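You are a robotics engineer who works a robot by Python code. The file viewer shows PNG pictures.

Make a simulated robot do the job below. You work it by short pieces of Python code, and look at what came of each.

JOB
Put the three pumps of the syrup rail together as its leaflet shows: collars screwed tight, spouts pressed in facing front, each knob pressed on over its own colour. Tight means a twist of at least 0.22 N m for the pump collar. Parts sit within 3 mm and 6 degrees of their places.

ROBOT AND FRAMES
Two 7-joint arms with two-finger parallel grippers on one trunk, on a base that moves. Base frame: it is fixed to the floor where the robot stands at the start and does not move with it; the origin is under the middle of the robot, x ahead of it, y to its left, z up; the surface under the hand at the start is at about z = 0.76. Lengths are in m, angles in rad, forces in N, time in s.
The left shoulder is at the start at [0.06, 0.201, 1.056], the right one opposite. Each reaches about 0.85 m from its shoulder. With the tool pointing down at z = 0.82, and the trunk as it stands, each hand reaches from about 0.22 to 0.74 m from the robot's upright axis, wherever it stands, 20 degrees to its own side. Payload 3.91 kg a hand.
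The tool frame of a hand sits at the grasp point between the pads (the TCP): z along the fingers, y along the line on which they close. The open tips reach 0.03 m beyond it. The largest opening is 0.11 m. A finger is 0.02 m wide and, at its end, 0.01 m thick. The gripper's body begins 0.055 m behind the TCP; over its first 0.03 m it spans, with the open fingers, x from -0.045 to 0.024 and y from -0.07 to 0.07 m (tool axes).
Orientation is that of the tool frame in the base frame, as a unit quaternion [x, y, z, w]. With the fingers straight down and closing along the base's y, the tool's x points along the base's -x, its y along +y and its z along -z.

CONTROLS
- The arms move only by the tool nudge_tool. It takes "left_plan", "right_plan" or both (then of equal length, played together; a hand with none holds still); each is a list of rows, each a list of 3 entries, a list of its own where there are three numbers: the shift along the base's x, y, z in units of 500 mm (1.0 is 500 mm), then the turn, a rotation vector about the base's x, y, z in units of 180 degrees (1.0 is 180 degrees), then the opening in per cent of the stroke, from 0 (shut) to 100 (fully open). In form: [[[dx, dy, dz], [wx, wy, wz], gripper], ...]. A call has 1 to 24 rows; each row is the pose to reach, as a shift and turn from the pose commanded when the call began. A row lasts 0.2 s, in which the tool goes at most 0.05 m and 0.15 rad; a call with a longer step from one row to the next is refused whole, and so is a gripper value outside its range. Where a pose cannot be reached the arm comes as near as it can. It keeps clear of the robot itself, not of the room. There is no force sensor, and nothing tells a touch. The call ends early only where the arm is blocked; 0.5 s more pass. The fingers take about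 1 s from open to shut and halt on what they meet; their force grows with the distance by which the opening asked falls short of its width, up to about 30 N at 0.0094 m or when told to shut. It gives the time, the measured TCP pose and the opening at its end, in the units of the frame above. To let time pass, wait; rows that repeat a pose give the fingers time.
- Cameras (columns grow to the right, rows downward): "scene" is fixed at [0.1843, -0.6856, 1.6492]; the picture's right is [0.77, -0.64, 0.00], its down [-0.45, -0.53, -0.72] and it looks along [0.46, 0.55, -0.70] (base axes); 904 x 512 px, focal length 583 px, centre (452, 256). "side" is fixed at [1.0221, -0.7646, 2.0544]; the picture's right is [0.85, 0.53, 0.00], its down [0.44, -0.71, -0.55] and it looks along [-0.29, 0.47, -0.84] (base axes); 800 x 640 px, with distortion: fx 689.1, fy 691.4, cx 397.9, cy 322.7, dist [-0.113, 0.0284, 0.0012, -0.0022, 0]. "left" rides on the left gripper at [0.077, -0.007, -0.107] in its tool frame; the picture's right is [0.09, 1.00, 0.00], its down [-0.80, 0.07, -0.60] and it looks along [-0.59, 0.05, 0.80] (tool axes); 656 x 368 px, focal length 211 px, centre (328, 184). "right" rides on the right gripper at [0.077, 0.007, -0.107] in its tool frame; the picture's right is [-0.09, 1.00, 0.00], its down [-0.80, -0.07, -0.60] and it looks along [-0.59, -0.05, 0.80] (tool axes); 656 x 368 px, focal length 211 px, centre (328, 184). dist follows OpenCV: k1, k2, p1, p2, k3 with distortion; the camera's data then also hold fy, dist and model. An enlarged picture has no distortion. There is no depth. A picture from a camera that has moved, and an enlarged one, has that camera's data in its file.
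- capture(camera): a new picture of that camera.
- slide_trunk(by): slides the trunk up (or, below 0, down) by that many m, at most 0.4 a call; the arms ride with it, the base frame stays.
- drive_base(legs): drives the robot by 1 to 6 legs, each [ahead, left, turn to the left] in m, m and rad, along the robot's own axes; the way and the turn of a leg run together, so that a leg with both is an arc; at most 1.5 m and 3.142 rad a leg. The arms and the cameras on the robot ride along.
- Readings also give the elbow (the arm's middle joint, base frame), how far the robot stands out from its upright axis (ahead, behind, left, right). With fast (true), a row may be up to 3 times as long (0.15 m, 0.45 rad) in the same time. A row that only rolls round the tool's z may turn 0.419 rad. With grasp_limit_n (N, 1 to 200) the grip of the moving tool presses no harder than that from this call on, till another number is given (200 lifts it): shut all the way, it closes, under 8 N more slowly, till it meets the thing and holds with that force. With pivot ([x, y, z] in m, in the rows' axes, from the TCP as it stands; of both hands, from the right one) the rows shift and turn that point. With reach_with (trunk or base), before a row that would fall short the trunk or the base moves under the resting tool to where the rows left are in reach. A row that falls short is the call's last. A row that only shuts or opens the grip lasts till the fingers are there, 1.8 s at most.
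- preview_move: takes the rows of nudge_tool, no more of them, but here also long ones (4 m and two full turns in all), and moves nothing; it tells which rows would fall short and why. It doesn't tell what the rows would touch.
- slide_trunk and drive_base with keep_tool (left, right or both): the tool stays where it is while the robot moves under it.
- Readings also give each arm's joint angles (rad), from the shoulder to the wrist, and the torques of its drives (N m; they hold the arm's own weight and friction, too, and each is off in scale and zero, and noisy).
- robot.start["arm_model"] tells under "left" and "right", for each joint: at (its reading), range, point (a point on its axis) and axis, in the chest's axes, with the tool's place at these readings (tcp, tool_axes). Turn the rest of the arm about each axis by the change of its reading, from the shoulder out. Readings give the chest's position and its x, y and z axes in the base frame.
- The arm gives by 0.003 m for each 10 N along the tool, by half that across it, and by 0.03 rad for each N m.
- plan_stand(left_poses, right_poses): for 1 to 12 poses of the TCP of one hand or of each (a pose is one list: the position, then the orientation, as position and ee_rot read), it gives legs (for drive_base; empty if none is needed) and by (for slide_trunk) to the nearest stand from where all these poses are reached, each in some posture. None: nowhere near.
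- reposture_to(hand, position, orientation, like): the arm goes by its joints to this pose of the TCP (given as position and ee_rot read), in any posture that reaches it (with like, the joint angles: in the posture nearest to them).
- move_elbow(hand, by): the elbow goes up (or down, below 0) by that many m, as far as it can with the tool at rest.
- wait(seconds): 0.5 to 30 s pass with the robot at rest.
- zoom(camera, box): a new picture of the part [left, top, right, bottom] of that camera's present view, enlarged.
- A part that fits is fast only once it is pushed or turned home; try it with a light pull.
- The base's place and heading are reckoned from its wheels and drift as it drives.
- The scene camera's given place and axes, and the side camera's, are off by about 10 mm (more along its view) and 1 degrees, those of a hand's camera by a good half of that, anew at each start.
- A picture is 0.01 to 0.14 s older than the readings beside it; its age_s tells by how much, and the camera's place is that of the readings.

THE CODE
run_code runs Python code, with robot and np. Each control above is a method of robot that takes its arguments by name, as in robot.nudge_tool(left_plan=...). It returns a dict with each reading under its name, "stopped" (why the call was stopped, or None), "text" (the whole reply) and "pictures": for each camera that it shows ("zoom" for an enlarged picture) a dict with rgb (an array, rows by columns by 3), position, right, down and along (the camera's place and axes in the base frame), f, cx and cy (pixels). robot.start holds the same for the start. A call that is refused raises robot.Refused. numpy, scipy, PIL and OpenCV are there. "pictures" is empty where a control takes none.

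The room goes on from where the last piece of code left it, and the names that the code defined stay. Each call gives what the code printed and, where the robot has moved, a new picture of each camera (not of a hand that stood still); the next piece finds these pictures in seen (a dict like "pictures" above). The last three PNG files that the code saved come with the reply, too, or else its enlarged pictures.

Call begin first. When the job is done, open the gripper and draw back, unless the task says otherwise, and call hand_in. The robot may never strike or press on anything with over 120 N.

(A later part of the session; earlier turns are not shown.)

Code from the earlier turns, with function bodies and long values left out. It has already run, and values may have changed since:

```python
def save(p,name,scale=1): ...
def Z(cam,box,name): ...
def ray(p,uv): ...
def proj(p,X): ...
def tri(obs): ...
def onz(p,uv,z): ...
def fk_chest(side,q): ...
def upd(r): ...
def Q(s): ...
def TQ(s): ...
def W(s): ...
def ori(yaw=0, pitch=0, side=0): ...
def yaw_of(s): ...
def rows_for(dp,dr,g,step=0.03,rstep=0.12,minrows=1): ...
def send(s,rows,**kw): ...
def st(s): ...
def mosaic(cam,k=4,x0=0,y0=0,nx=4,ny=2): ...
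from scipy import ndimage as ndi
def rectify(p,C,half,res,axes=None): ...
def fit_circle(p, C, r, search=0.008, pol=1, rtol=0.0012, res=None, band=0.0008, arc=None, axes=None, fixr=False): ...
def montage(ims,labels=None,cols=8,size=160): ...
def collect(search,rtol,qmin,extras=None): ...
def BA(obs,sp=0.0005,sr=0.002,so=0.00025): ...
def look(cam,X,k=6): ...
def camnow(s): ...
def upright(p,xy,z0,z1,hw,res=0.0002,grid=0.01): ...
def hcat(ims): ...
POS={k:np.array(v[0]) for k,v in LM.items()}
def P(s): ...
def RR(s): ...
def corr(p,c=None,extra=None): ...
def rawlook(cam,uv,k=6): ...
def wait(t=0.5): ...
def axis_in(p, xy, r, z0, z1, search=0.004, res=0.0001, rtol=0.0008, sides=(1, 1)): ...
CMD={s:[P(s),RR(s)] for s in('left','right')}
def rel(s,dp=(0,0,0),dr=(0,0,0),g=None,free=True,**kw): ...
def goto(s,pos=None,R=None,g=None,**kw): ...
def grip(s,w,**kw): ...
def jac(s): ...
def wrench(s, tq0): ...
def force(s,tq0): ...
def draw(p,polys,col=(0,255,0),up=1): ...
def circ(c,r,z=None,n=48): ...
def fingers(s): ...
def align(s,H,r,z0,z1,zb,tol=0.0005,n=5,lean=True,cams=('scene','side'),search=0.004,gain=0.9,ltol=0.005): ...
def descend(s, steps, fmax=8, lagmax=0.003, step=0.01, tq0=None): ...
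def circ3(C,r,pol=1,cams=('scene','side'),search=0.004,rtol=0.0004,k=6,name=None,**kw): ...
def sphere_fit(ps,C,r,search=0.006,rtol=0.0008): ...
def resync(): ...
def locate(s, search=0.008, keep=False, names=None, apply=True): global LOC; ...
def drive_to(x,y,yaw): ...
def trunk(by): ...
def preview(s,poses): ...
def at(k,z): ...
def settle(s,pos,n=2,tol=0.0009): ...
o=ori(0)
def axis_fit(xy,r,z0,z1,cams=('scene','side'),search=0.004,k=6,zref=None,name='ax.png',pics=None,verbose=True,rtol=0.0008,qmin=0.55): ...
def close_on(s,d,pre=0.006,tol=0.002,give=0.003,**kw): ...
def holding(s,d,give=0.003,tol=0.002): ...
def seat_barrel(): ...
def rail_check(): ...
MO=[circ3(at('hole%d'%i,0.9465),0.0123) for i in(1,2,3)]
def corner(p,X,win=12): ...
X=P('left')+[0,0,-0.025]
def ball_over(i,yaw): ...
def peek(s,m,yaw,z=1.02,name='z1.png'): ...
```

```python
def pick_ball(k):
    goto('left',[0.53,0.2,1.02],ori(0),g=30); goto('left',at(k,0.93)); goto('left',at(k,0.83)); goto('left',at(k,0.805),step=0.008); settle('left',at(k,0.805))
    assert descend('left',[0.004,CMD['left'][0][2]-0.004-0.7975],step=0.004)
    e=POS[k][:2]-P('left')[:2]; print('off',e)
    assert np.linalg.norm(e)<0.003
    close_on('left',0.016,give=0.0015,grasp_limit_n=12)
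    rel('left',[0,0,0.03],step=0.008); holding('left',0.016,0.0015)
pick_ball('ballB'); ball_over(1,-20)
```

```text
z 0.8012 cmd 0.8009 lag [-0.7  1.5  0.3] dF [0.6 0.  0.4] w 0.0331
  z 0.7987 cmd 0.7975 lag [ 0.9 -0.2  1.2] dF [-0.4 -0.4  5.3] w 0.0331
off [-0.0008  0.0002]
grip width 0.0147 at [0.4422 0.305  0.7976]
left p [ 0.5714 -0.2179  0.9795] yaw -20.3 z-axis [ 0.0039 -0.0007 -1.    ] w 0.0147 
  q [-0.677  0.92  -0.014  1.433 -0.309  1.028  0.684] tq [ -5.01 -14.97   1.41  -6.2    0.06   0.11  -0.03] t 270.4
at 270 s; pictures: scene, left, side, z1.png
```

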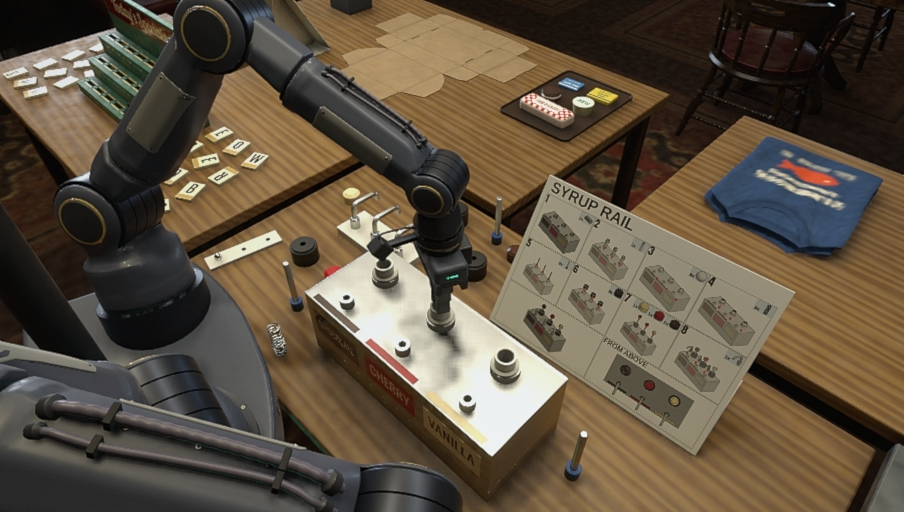

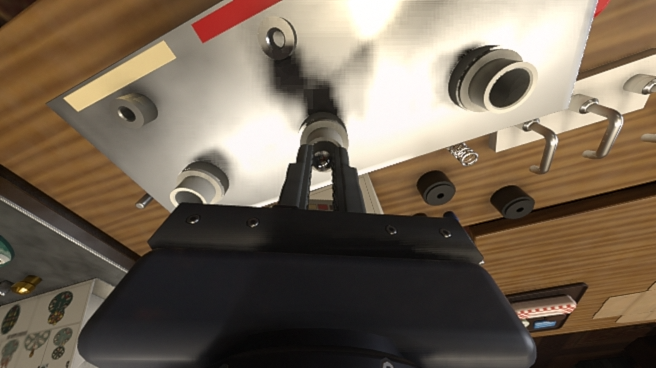

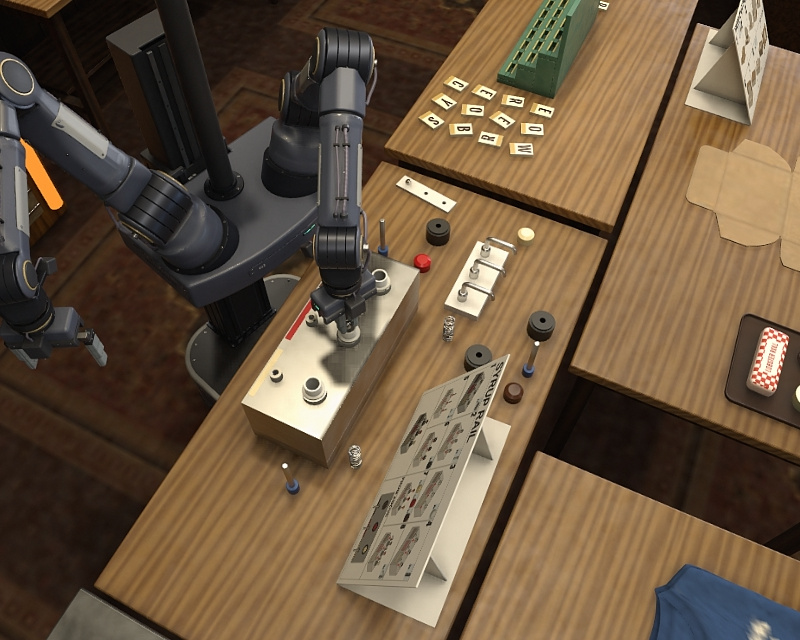

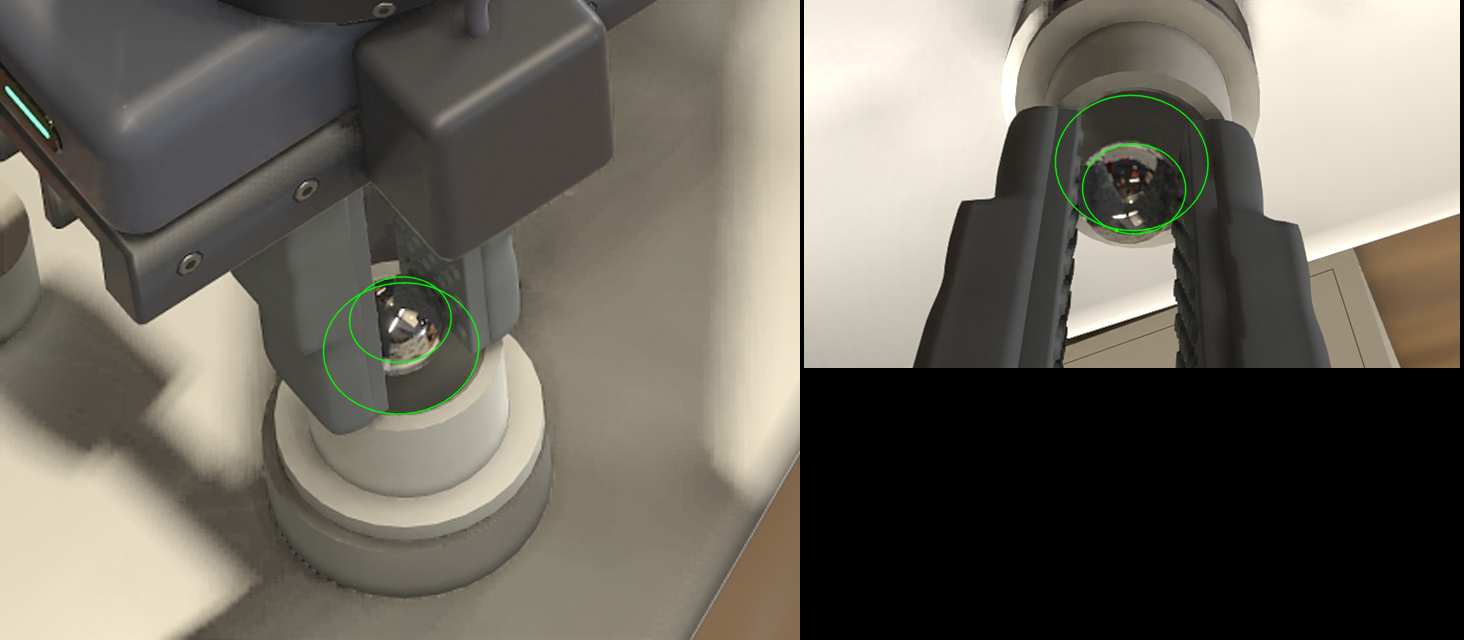

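```python
grip('left',0.022,hold=2); wait(0.5); rel('left',[0,0,0.04])
im2=peek('left',MO[1],30,name='z2.png')
goto('left',[0.53,0.2,1.02],ori(0),g=30)
assert preview('left',[(at('ballA',0.93),o),(at('ballA',0.86),o),(at('ballA',0.797),o)])
pick_ball('ballA'); ball_over(0,-20)
```

```text
every row is in reach
  z 0.8015 cmd 0.8011 lag [ 1.4 -0.2  0.4] dF [-0.2  0.2 -0.4] w 0.0331
  z 0.7977 cmd 0.7975 lag [-0.6  0.2  0.2] dF [-0.3 -0.3 -3.6] w 0.0331
off [ 0.0004 -0.0002]
grip width 0.0152 at [0.3868 0.3063 0.798 ]
left p [ 0.5557 -0.0854  0.9788] yaw -20.0 z-axis [ 0.0003  0.002  -1.    ] w 0.0145 
  q [-0.642  0.639 -0.201  1.843 -0.26   0.846  0.487] tq [ -4.3  -11.66   0.76  -5.12   0.     0.05   0.01] t 298.4
at 298 s; pictures: scene, left, side, z2.png, z1.png
```

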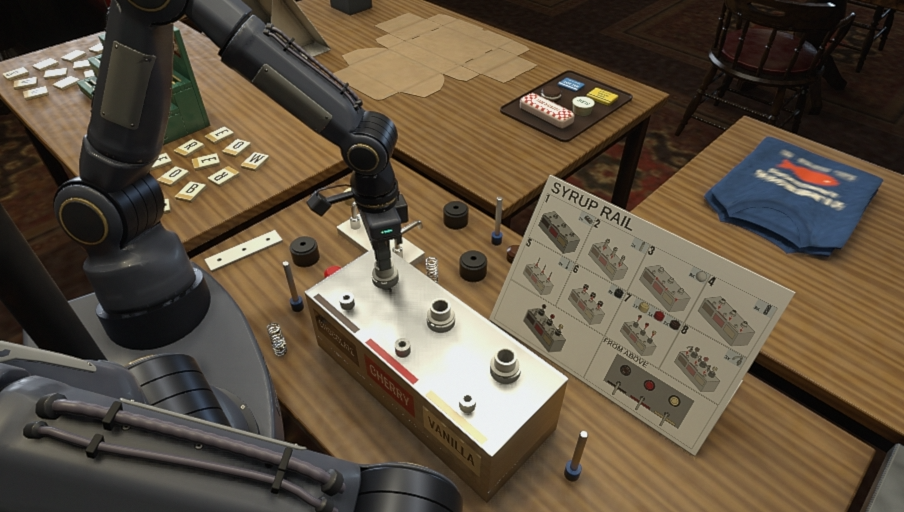

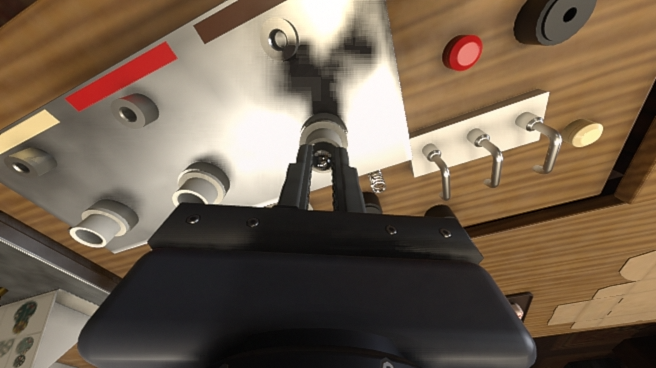

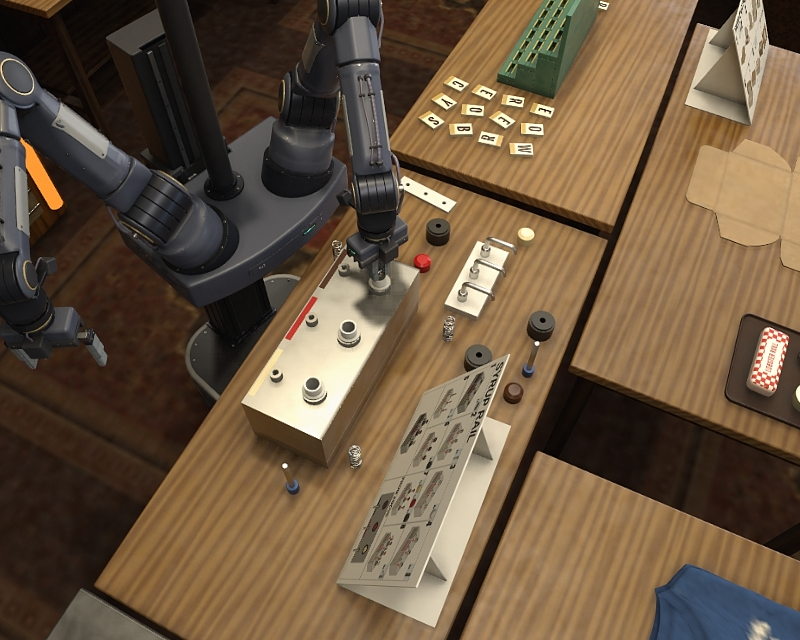

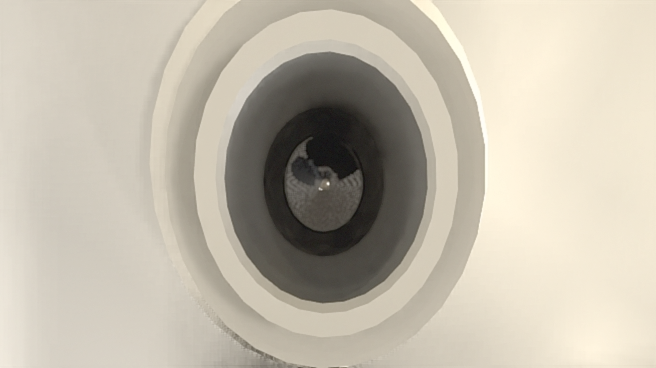

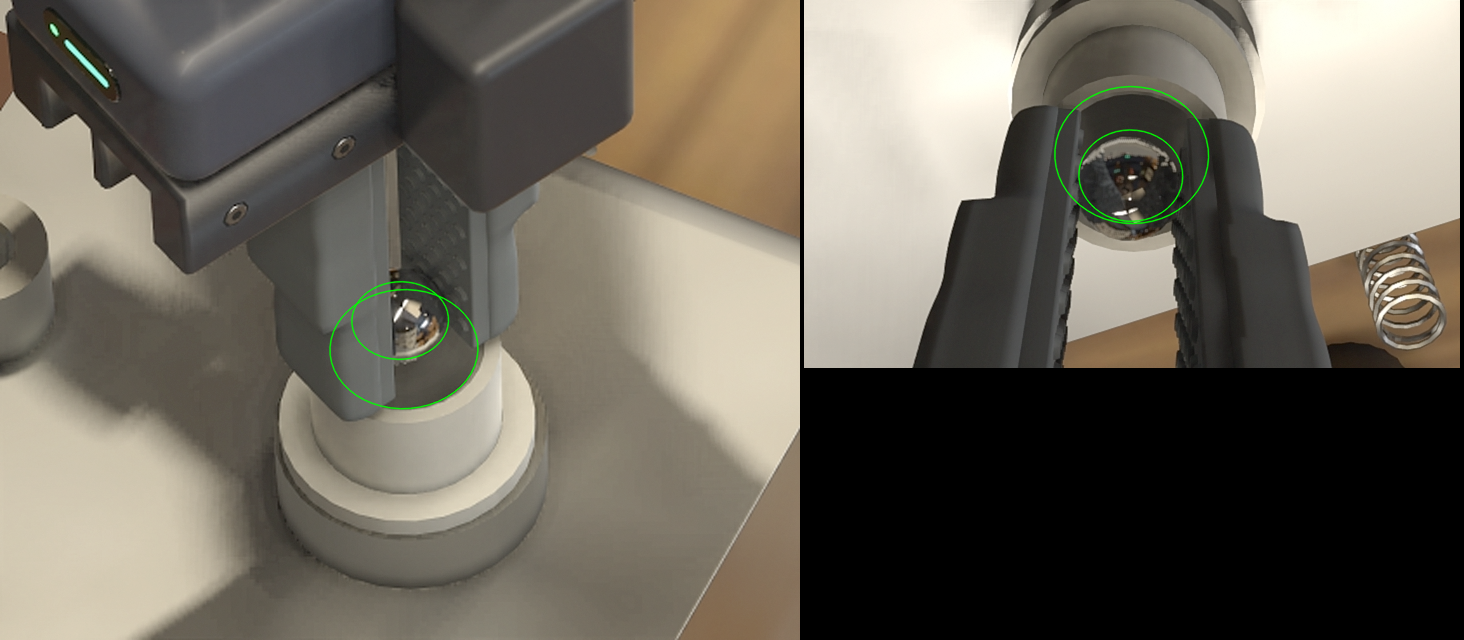

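```python
grip('left',0.022,hold=2); wait(0.5); rel('left',[0,0,0.04])
im1=peek('left',MO[0],0,name='z2.png')
def spring_in(p,xy,z0,z1,search=0.005,r=0.0111,res=0.0001):
    hw=r+search+0.004
    d=np.array([xy[0]-p['position'][0],xy[1]-p['position'][1],0]); d/=np.linalg.norm(d); e=np.array([d[1],-d[0],0])
    im=upright(p,xy,z0,z1,hw,res,grid=0); us=np.arange(-hw,hw+1e-9,res)
    f=im.astype(np.float32)
    G=np.sqrt(sum(ndi.gaussian_filter(f[...,c],(3,1),order=(1,0))**2 for c in range(3)))
    prof=np.log(np.percentile(G,70,axis=0)+0.15)
    dp=ndi.gaussian_filter1d(prof,2,order=1)
    u0=np.arange(-search,search,res/2); best=(-1e9,)
    for rr in np.arange(r-0.0004,r+0.0009,res):
        sc_=np.interp(u0-rr,us,dp)-np.interp(u0+rr,us,dp); j=sc_.argmax()
        if sc_[j]>best[0]: best=(sc_[j],u0[j],rr)
    _,u,rr=best
    vis=im.copy()
    for x in(u-rr,u+rr): vis[::4,int(round((x+hw)/res))]=(0,255,0)
    return dict(e=e[:2],u=u+e[:2]@np.array(xy[:2]),r=rr,q=best[0],vis=vis)
def spring_fit(xy,z0,z1,cams=('scene','side'),search=0.005,name='ax.png'):
    X=np.array([xy[0],xy[1],(z0+z1)/2])
    fs=[spring_in(look(c,X,8 if c in('scene','side') else 3),xy,z0,z1,search) for c in cams]
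    A=np.array([f['e'] for f in fs]); b=np.array([f['u'] for f in fs]); c=np.linalg.lstsq(A,b,rcond=None)[0]
    print(' spring',c,' '.join('%s r%.2f q%.2f'%(cm,f['r']*1e3,f['q']) for cm,f in zip(cams,fs)),np.round((A@c-b)*1e3,2))
    if name: save(hcat([f['vis'] for f in fs]),name)
    return c
POS['sprB'][:2]=spring_fit(POS['sprB'],0.80,0.828,name='z1.png')
POS['sprA'][:2]=spring_fit(POS['sprA'],0.805,0.828,name='z3.png')
```

```text
spring [ 0.6961 -0.0338] scene r11.40 q0.66 side r11.50 q0.49 [0. 0.]
 spring [0.3755 0.0115] scene r11.40 q0.55 side r11.50 q0.52 [0. 0.]
at 302 s; pictures: scene, left, side, z2.png, z1.png, z3.png
```

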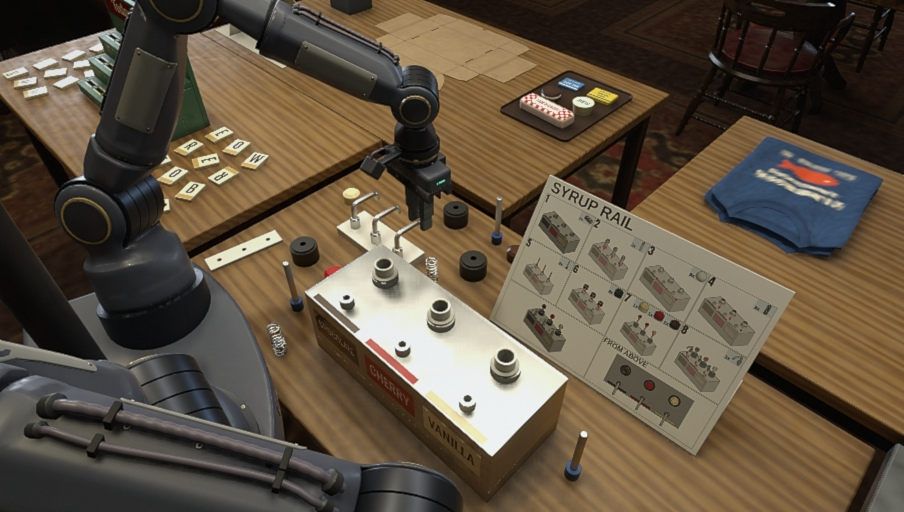

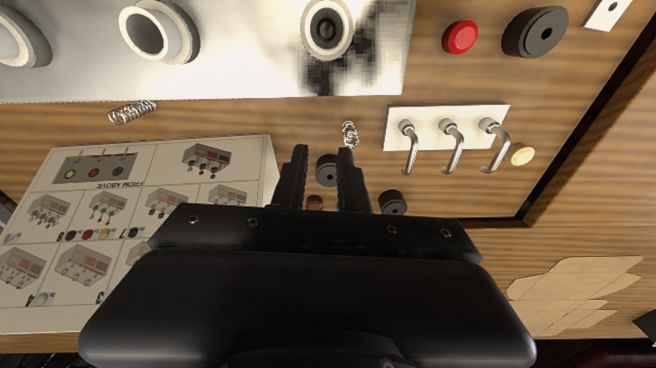

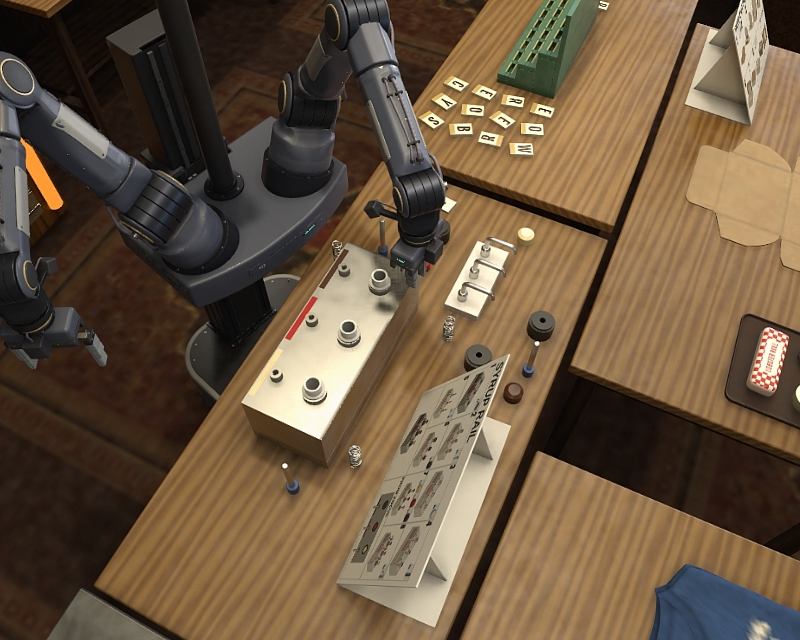

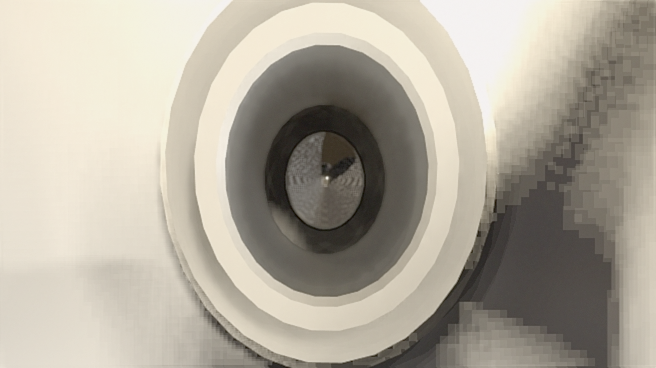

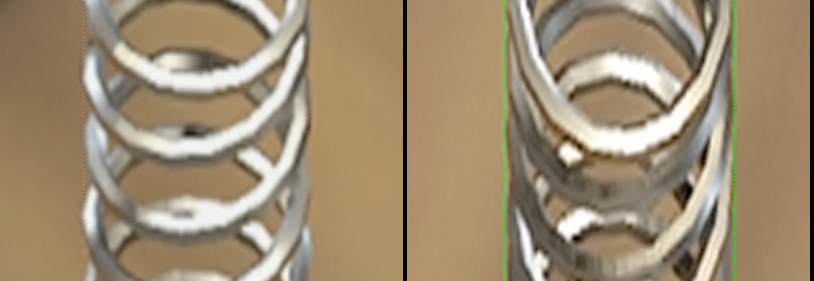

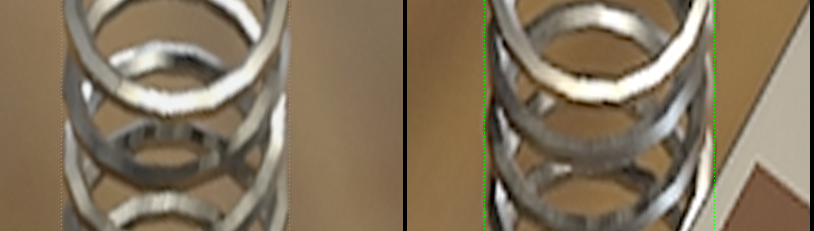

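```python
o3=ori(-25)
goto('left',at('sprB',1.0),o3,g=40); goto('left',at('sprB',0.88)); settle('left',at('sprB',0.87)); goto('left',at('sprB',0.87))
assert descend('left',[0.01,0.01,0.008]); settle('left',at('sprB',0.842)); st('left')
X=P('left')+[0,0,-0.025]
save(hcat([draw(look(c_,X,k),fingers('left')+[circ(POS['sprB'],0.011,0.83)]) for c_,k in(('side',6),('left',4))]),'z1.png')
```

```text
z 0.8598 cmd 0.8601 lag [-1.1 -1.  -0.3] dF [-1.5  0.9  2. ] w 0.0438
  z 0.8511 cmd 0.8501 lag [-0.9 -0.4  1. ] dF [ 0.5 -0.7 -1. ] w 0.0438
  z 0.8426 cmd 0.8421 lag [ 0.6 -1.5  0.5] dF [-2.4  1.5  2.7] w 0.0438
left p [ 0.6964 -0.0329  0.8412] yaw -25.1 z-axis [ 0.002  -0.0004 -1.    ] w 0.0438 
  q [-0.262  1.044 -0.194  1.456 -0.271  0.723  0.108] tq [ -6.47 -17.08   0.82  -4.76   0.04   0.12   0.02] t 309.8
at 310 s; pictures: scene, left, side, z1.png
```

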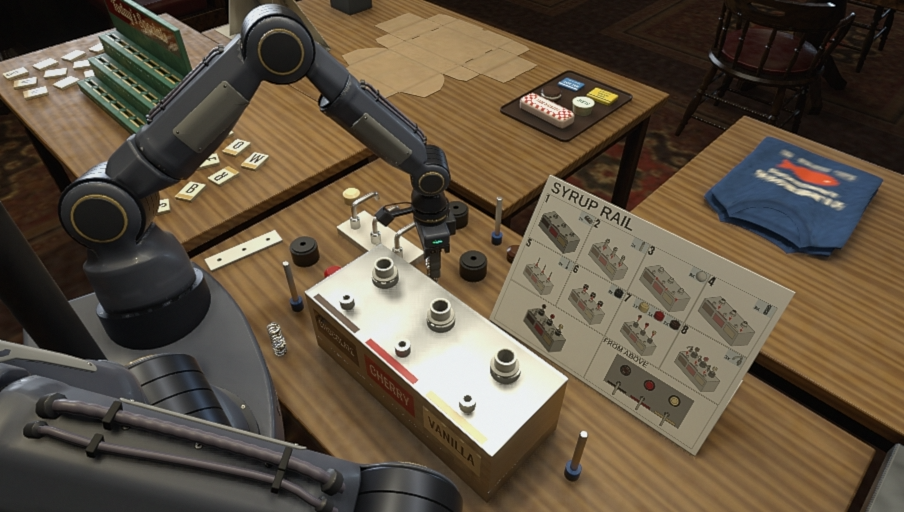

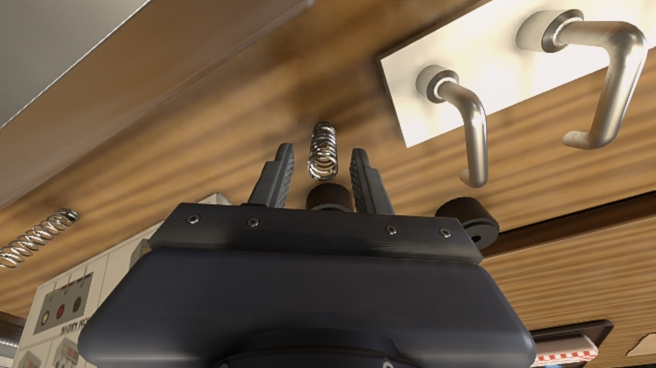

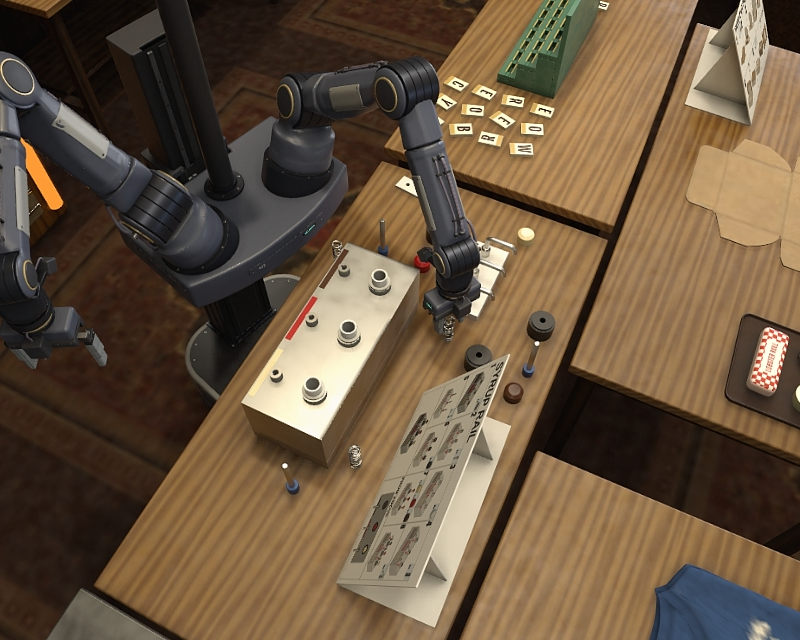

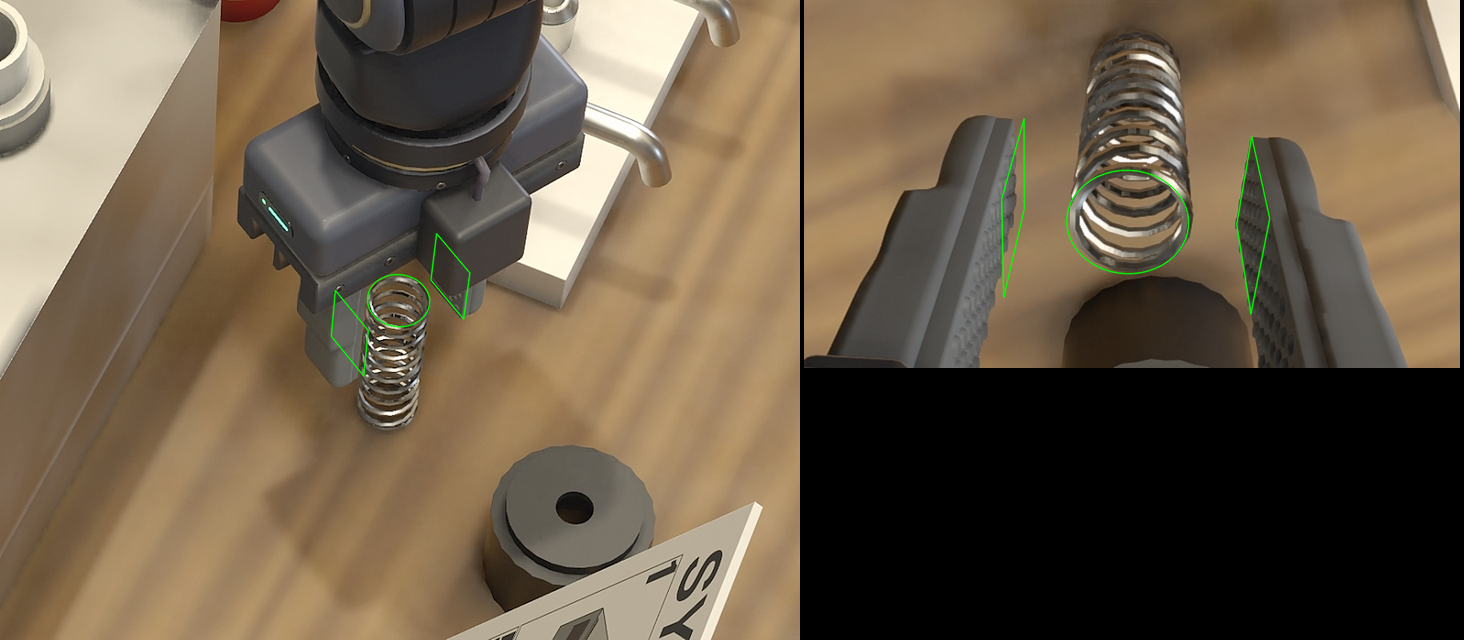

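```python
close_on('left',0.022,give=0.001,grasp_limit_n=8); zg=P('left')[2]
rel('left',[0,0,0.02],step=0.008); holding('left',0.022,0.001)
goto('left',at('sprB',1.06)); m=MO[1]; goto('left',[m[0],m[1],1.06]); holding('left',0.022,0.001)
goto('left',[m[0],m[1],zg+0.947-0.76+0.008],step=0.01); st('left')
c=spring_fit(m,0.96,0.985); print((c-m[:2])*1e3)
save(hcat([upright(look(c_,m+[0,0,0.02],8),m,0.92,1.03,0.03) for c_ in('scene','side')]),'z1.png')
```

```text
grip width 0.0215 at [ 0.6947 -0.0338  0.8421]
left p [ 0.5712 -0.2185  1.038 ] yaw -25.1 z-axis [ 0.0024  0.0015 -1.    ] w 0.0214 
  q [-0.761  0.846 -0.101  1.365 -0.211  1.166  0.531] tq [ -4.92 -15.22   0.84  -6.15   0.05  -0.05   0.01] t 318.4
 spring [ 0.5713 -0.2188] scene r11.50 q0.73 side r11.40 q0.34 [-0. -0.]
[ 0.0697 -0.3985]
at 318 s; pictures: scene, left, side, ax.png, z1.png
```

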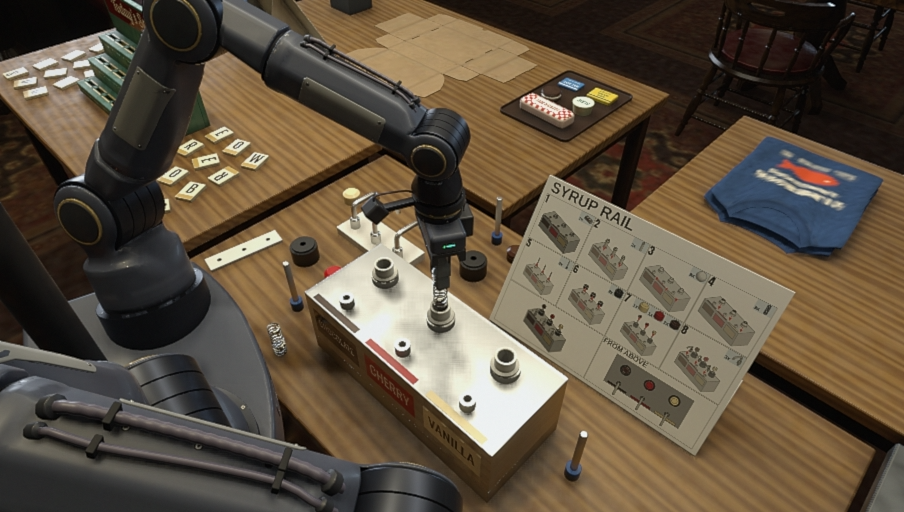

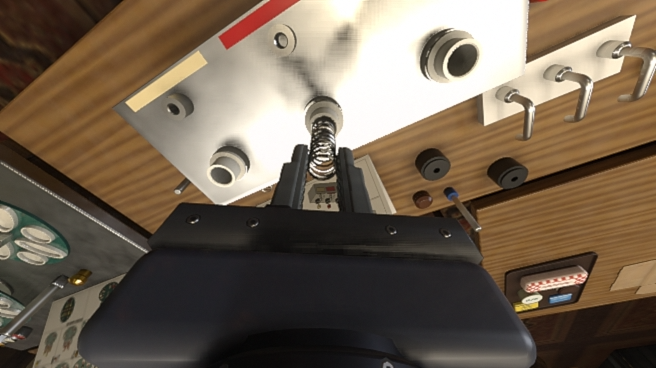

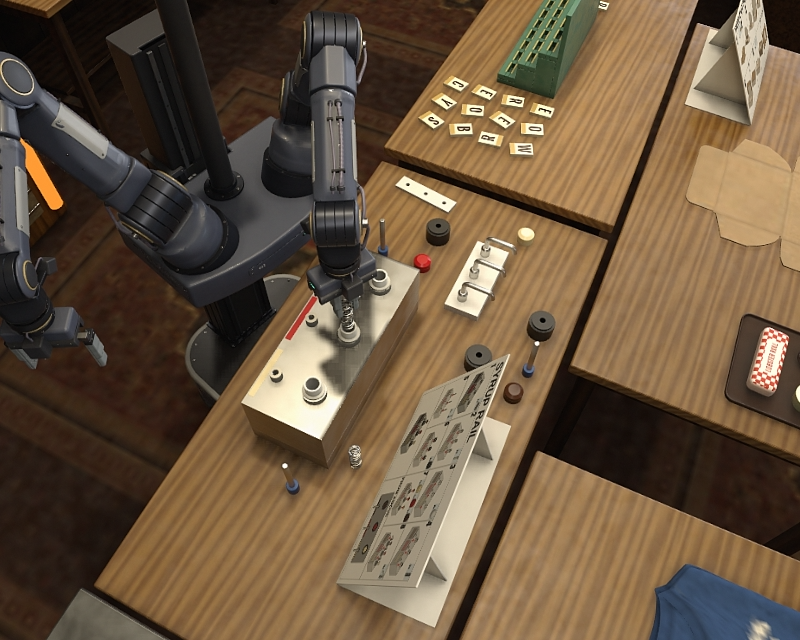

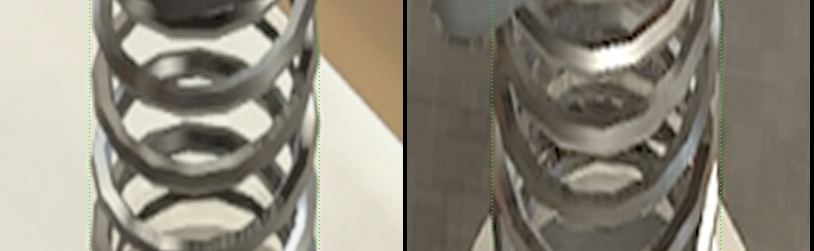

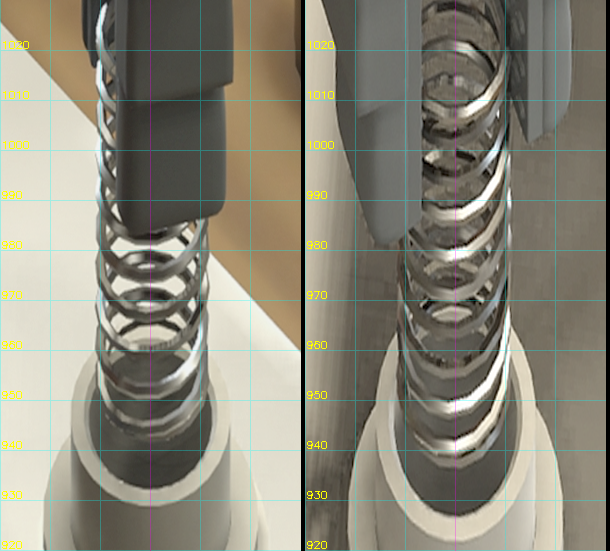

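```python
assert descend('left',[0.006,0.004,0.004,0.01,0.015,CMD['left'][0][2]-0.039-0.980],fmax=6,lagmax=0.0025)
save(look('left',m,4),'z2.png')
grip('left',0.030,hold=2); wait(0.5); rel('left',[0,0,0.04])
im=peek('left',MO[1],30)
```

```text
z 1.0308 cmd 1.0312 lag [ 0.1 -0.6 -0.4] dF [ 2.4 -2.3 -1.5] w 0.0214
  z 1.0266 cmd 1.0272 lag [ 0.3 -0.3 -0.6] dF [ 1.4 -0.5 -1.1] w 0.0214
  z 1.0228 cmd 1.0232 lag [ 0.6  0.6 -0.4] dF [-0.2  0.2  0.5] w 0.0214
  z 1.0135 cmd 1.0132 lag [-0.7  0.1  0.3] dF [-0.7  1.   0.9] w 0.0214
  z 0.9978 cmd 0.9982 lag [ 0.   1.  -0.4] dF [ 0.9  0.  -0.8] w 0.0214
  z 0.9790 cmd 0.9800 lag [ 0.7  0.8 -1. ] dF [-1.   1.   1.2] w 0.0214
at 327 s; pictures: scene, left, side, z2.png, z1.png
```

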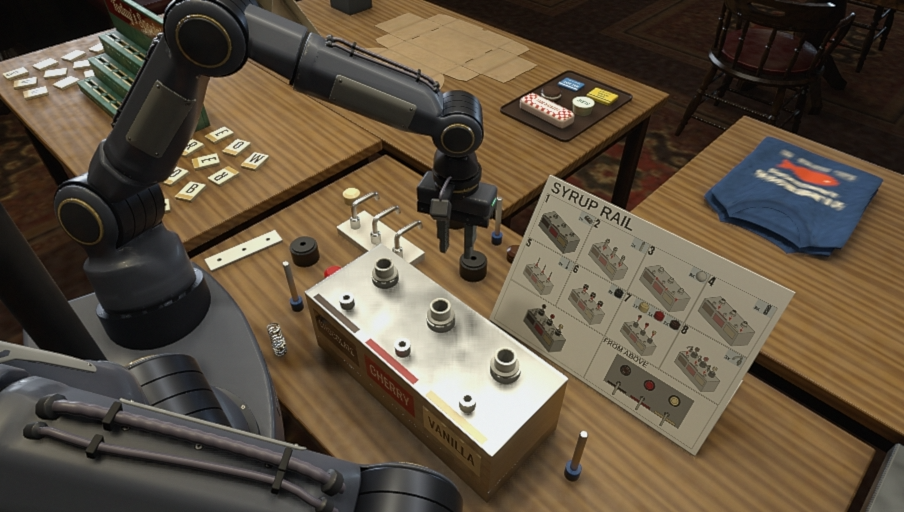

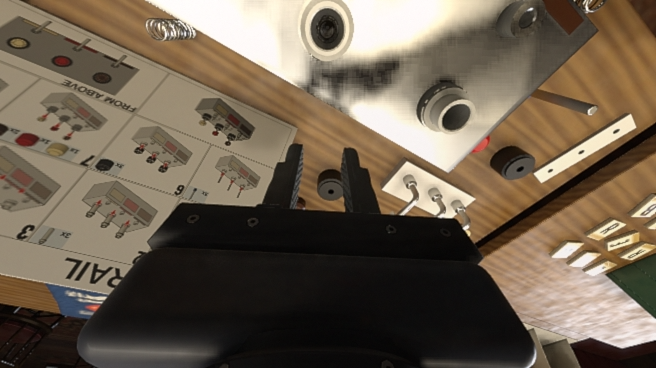

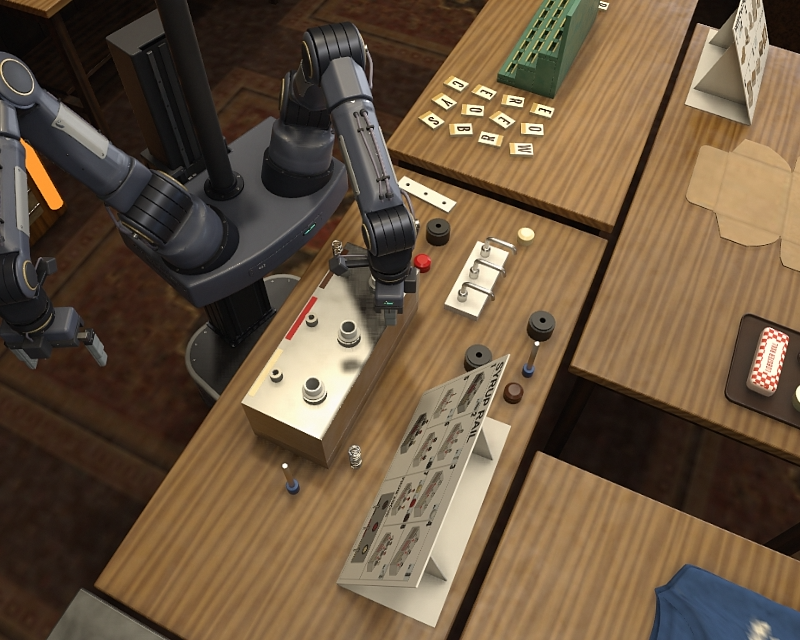

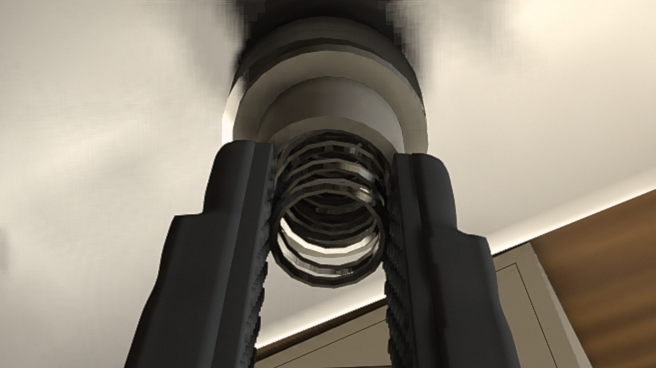

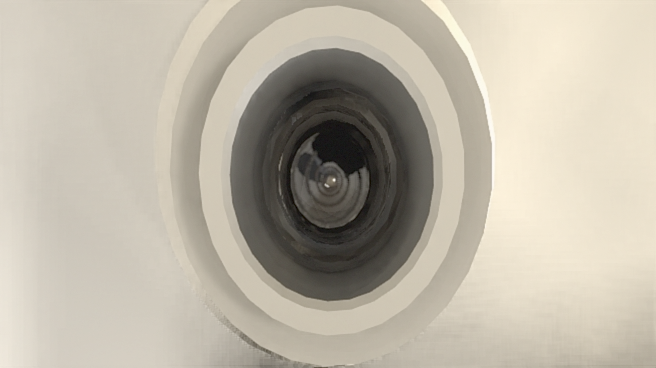

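```python
goto('left',[0.56,0.30,1.08],ori(0))
oC=ori(12,-15)
assert preview('right',[([0.45,-0.5,1.09],ori(0)),([0.66,-0.39,1.05],ori(0)),([0.69,-0.38,1.04],oC),([0.692,-0.38,0.839],oC),([0.59,-0.353,1.06],oC),([0.59,-0.353,0.97],oC)])
goto('right',[0.45,-0.5,1.09],ori(0),g=40); goto('right',[0.66,-0.39,1.05],ori(0))
locate('right',0.003,keep=True)
goto('right',[0.69,-0.38,1.0],ori(80)); 
POS['sprC'][:2]=spring_fit(POS['sprC'],0.79,0.82,cams=('side','right'),name='z1.png')
X=circ3(at('sprC',0.829),0.0091,pol=0,cams=('side','right'),name='z2.png')
```

```text
every row is in reach
locate ['colC', 'mouth3'] shift mm [-0.36 -0.18] turn mrad -0.44 res [0.08 0.19] view [-0.4 -1.2  0.4  1.6 -0.4  0.3]
 spring [ 0.6864 -0.3813] side r10.70 q0.38 right r11.80 q0.38 [0. 0.]
  circle [ 0.6868 -0.3813  0.8216] res [0.0008, 0.0008] r [np.float64(8.9), np.float64(8.53)] q [np.float64(0.57), np.float64(0.55)]
at 340 s; pictures: scene, right, left, side, z1.png, z2.png
```

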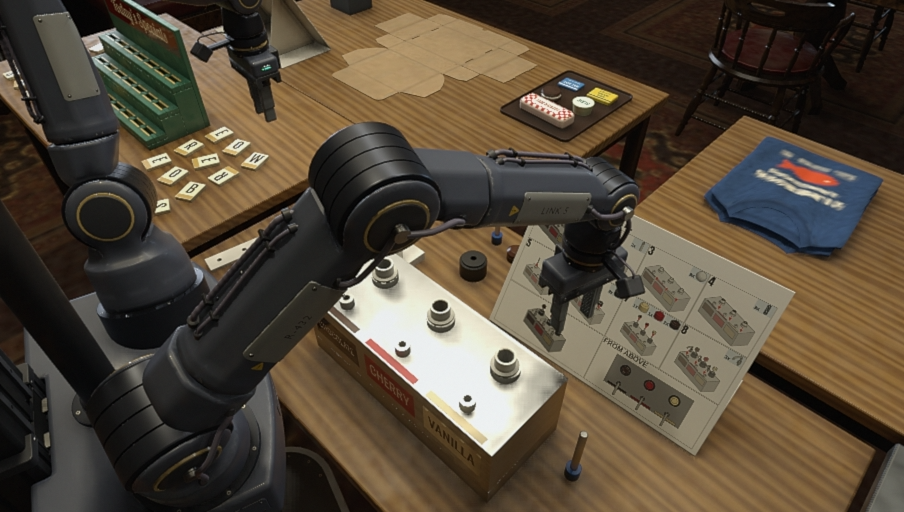

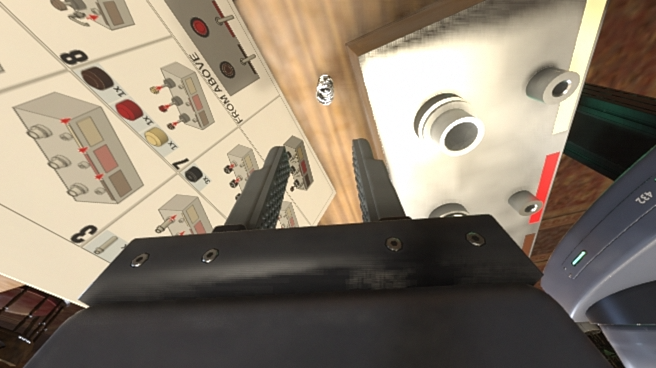

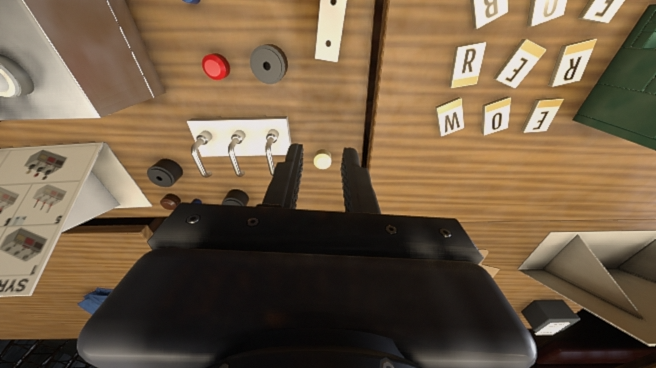

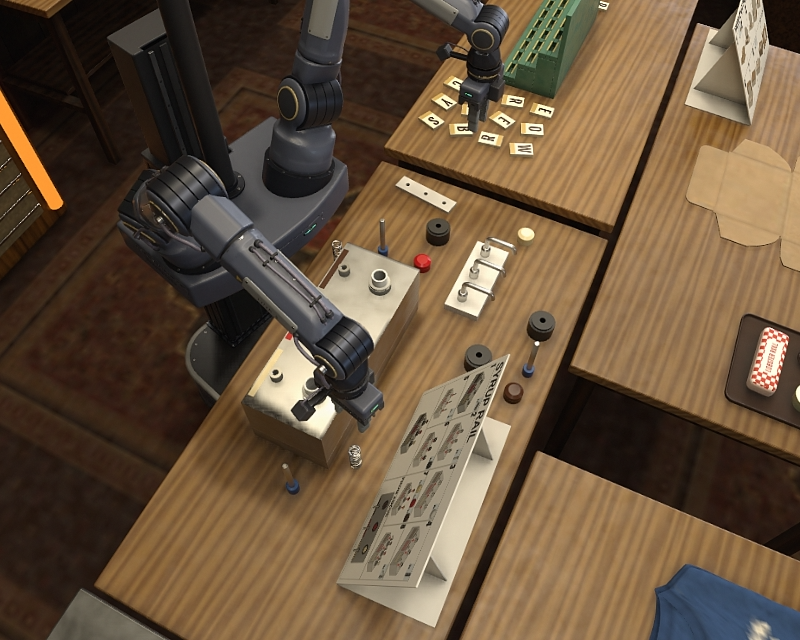

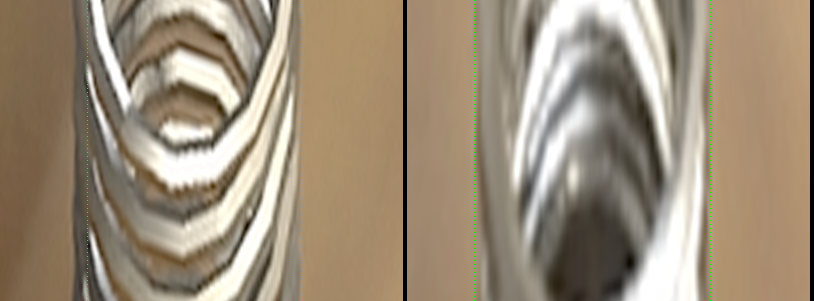

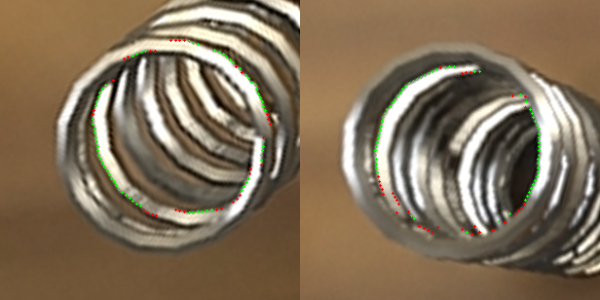

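```python
POS['sprC'][:2]=[0.6864,-0.3820]
dC=oC.apply([0,0,1]); tC=at('sprC',0.821)-0.02*dC
goto('right',[tC[0],tC[1],1.0],oC); goto('right',[tC[0],tC[1],0.90]); settle('right',[tC[0],tC[1],0.90])
assert descend('right',[0.015,0.015,0.01,0.01,CMD['right'][0][2]-0.05-tC[2]]); settle('right',tC); st('right')
X=at('sprC',0.83)
save(hcat([draw(look(c_,X,k),fingers('right')+[circ(POS['sprC'],0.011,0.83)]) for c_,k in(('side',5),('right',4))]),'z1.png')
```

```text
z 0.8842 cmd 0.8846 lag [-0.2  0.3 -0.4] dF [-3.2  0.8  3. ] w 0.0434
  z 0.8690 cmd 0.8696 lag [-1.1  0.6 -0.6] dF [-3.9  1.2  3.5] w 0.0434
  z 0.8593 cmd 0.8596 lag [ 0.2  1.6 -0.3] dF [-3.8  1.   4. ] w 0.0434
  z 0.8493 cmd 0.8496 lag [-2.2  1.7 -0.3] dF [-4.   0.9  4.1] w 0.0434
  z 0.8403 cmd 0.8403 lag [-1.   0.9 -0. ] dF [-4.4  1.3  4.6] w 0.0434
right p [ 0.6919 -0.381   0.8404] yaw 12.1 z-axis [-0.2552 -0.0552 -0.9653] w 0.0434 
  q [-0.159  1.265 -0.499  0.916  0.024  1.237 -0.417] tq [ -6.4  -19.68  -1.06  -4.48  -0.06   0.33  -0.07] t 349.0
at 349 s; pictures: scene, right, side, z1.png
```

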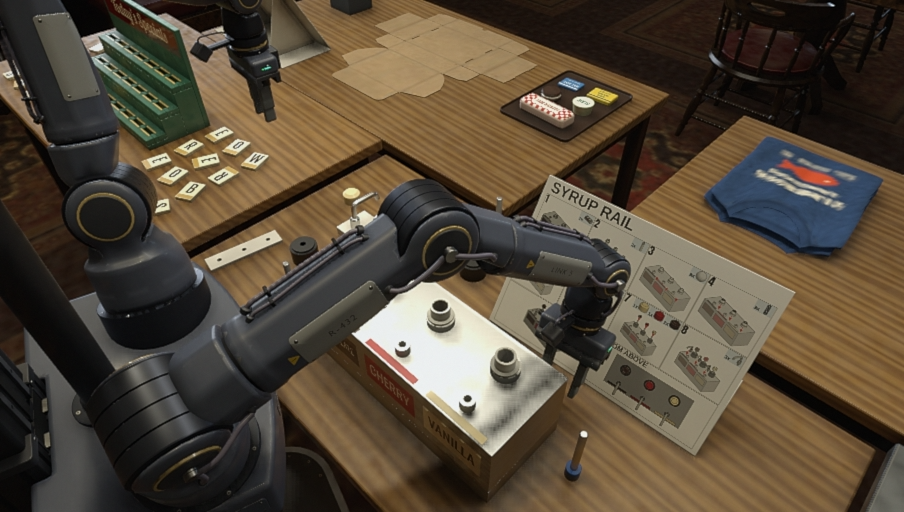

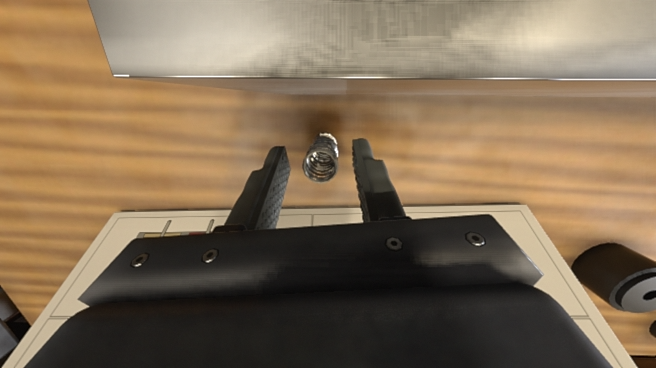

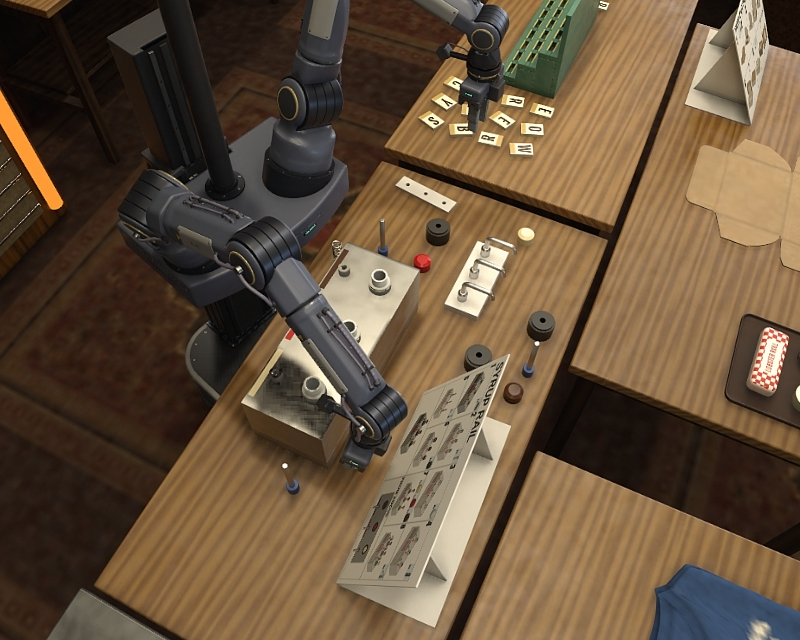

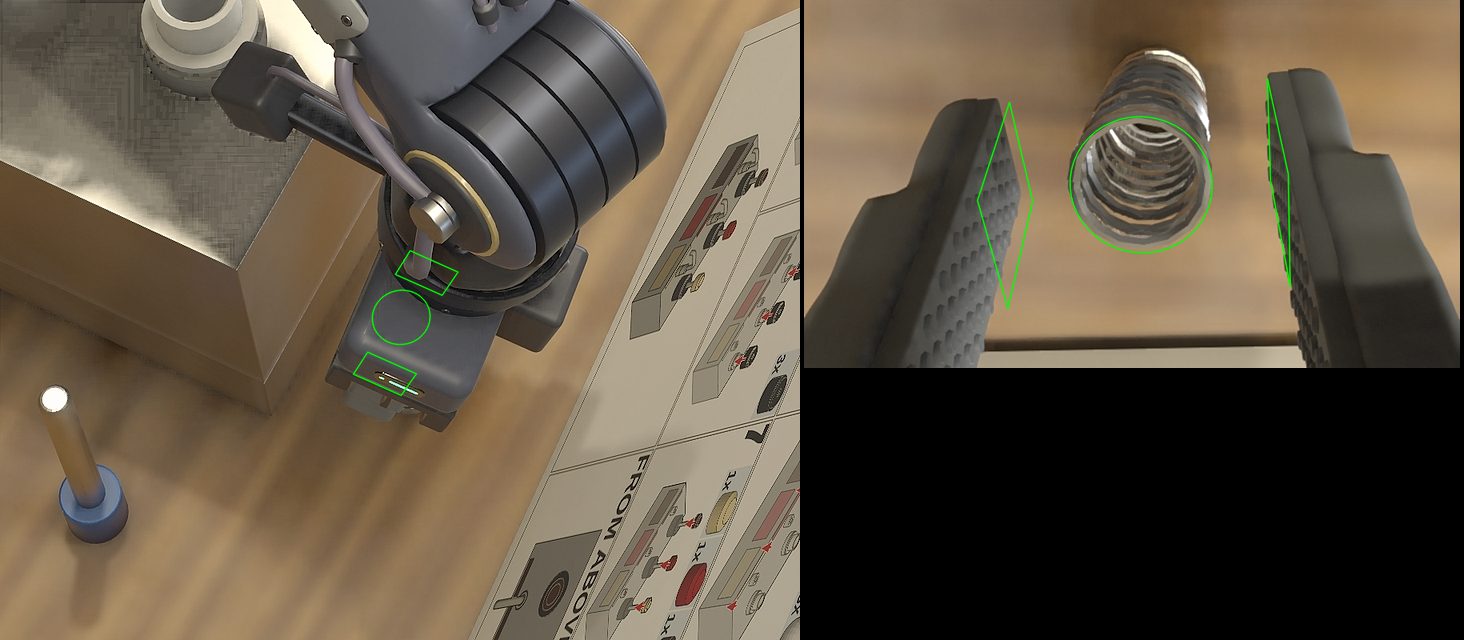

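```python
close_on('right',0.022,give=0.001,grasp_limit_n=8); pg=P('right'); zg=pg[2]
offl=RR('right').inv().apply(np.r_[POS['sprC'][:2]-pg[:2],0])
rel('right',[0,0,0.02],step=0.008); holding('right',0.022,0.001)
goto('right',[tC[0],tC[1],0.95]); goto('right',[tC[0]-0.015,tC[1],1.06])
m=MO[2]; oD=ori(75,-15); of=oD.apply(offl)
goto('right',[m[0]-of[0],m[1]-of[1],1.06],oD); holding('right',0.022,0.001)
goto('right',[m[0]-of[0],m[1]-of[1],zg+0.947-0.76+0.008],step=0.01); st('right')
c=spring_fit(m,0.96,0.985); print((c-m[:2])*1e3)
save(hcat([upright(look(c_,m+[0,0,0.02],8),m,0.92,1.03,0.03) for c_ in('scene','side')]),'z1.png')
```

```text
grip width 0.0226 at [ 0.6911 -0.3819  0.8413]
right p [ 0.5867 -0.3493  1.0357] yaw 74.9 z-axis [-0.0727 -0.2505 -0.9654] w 0.0225 
  q [-0.494  0.578 -0.429  1.609 -0.414  1.136 -1.162] tq [ -3.87 -11.82  -0.03  -4.74  -0.25   0.09   0.05] t 357.6
 spring [ 0.5842 -0.3553] scene r11.50 q0.66 side r11.50 q0.57 [-0. -0.]
[-0.0151 -1.0817]
at 358 s; pictures: scene, right, side, ax.png, z1.png
```

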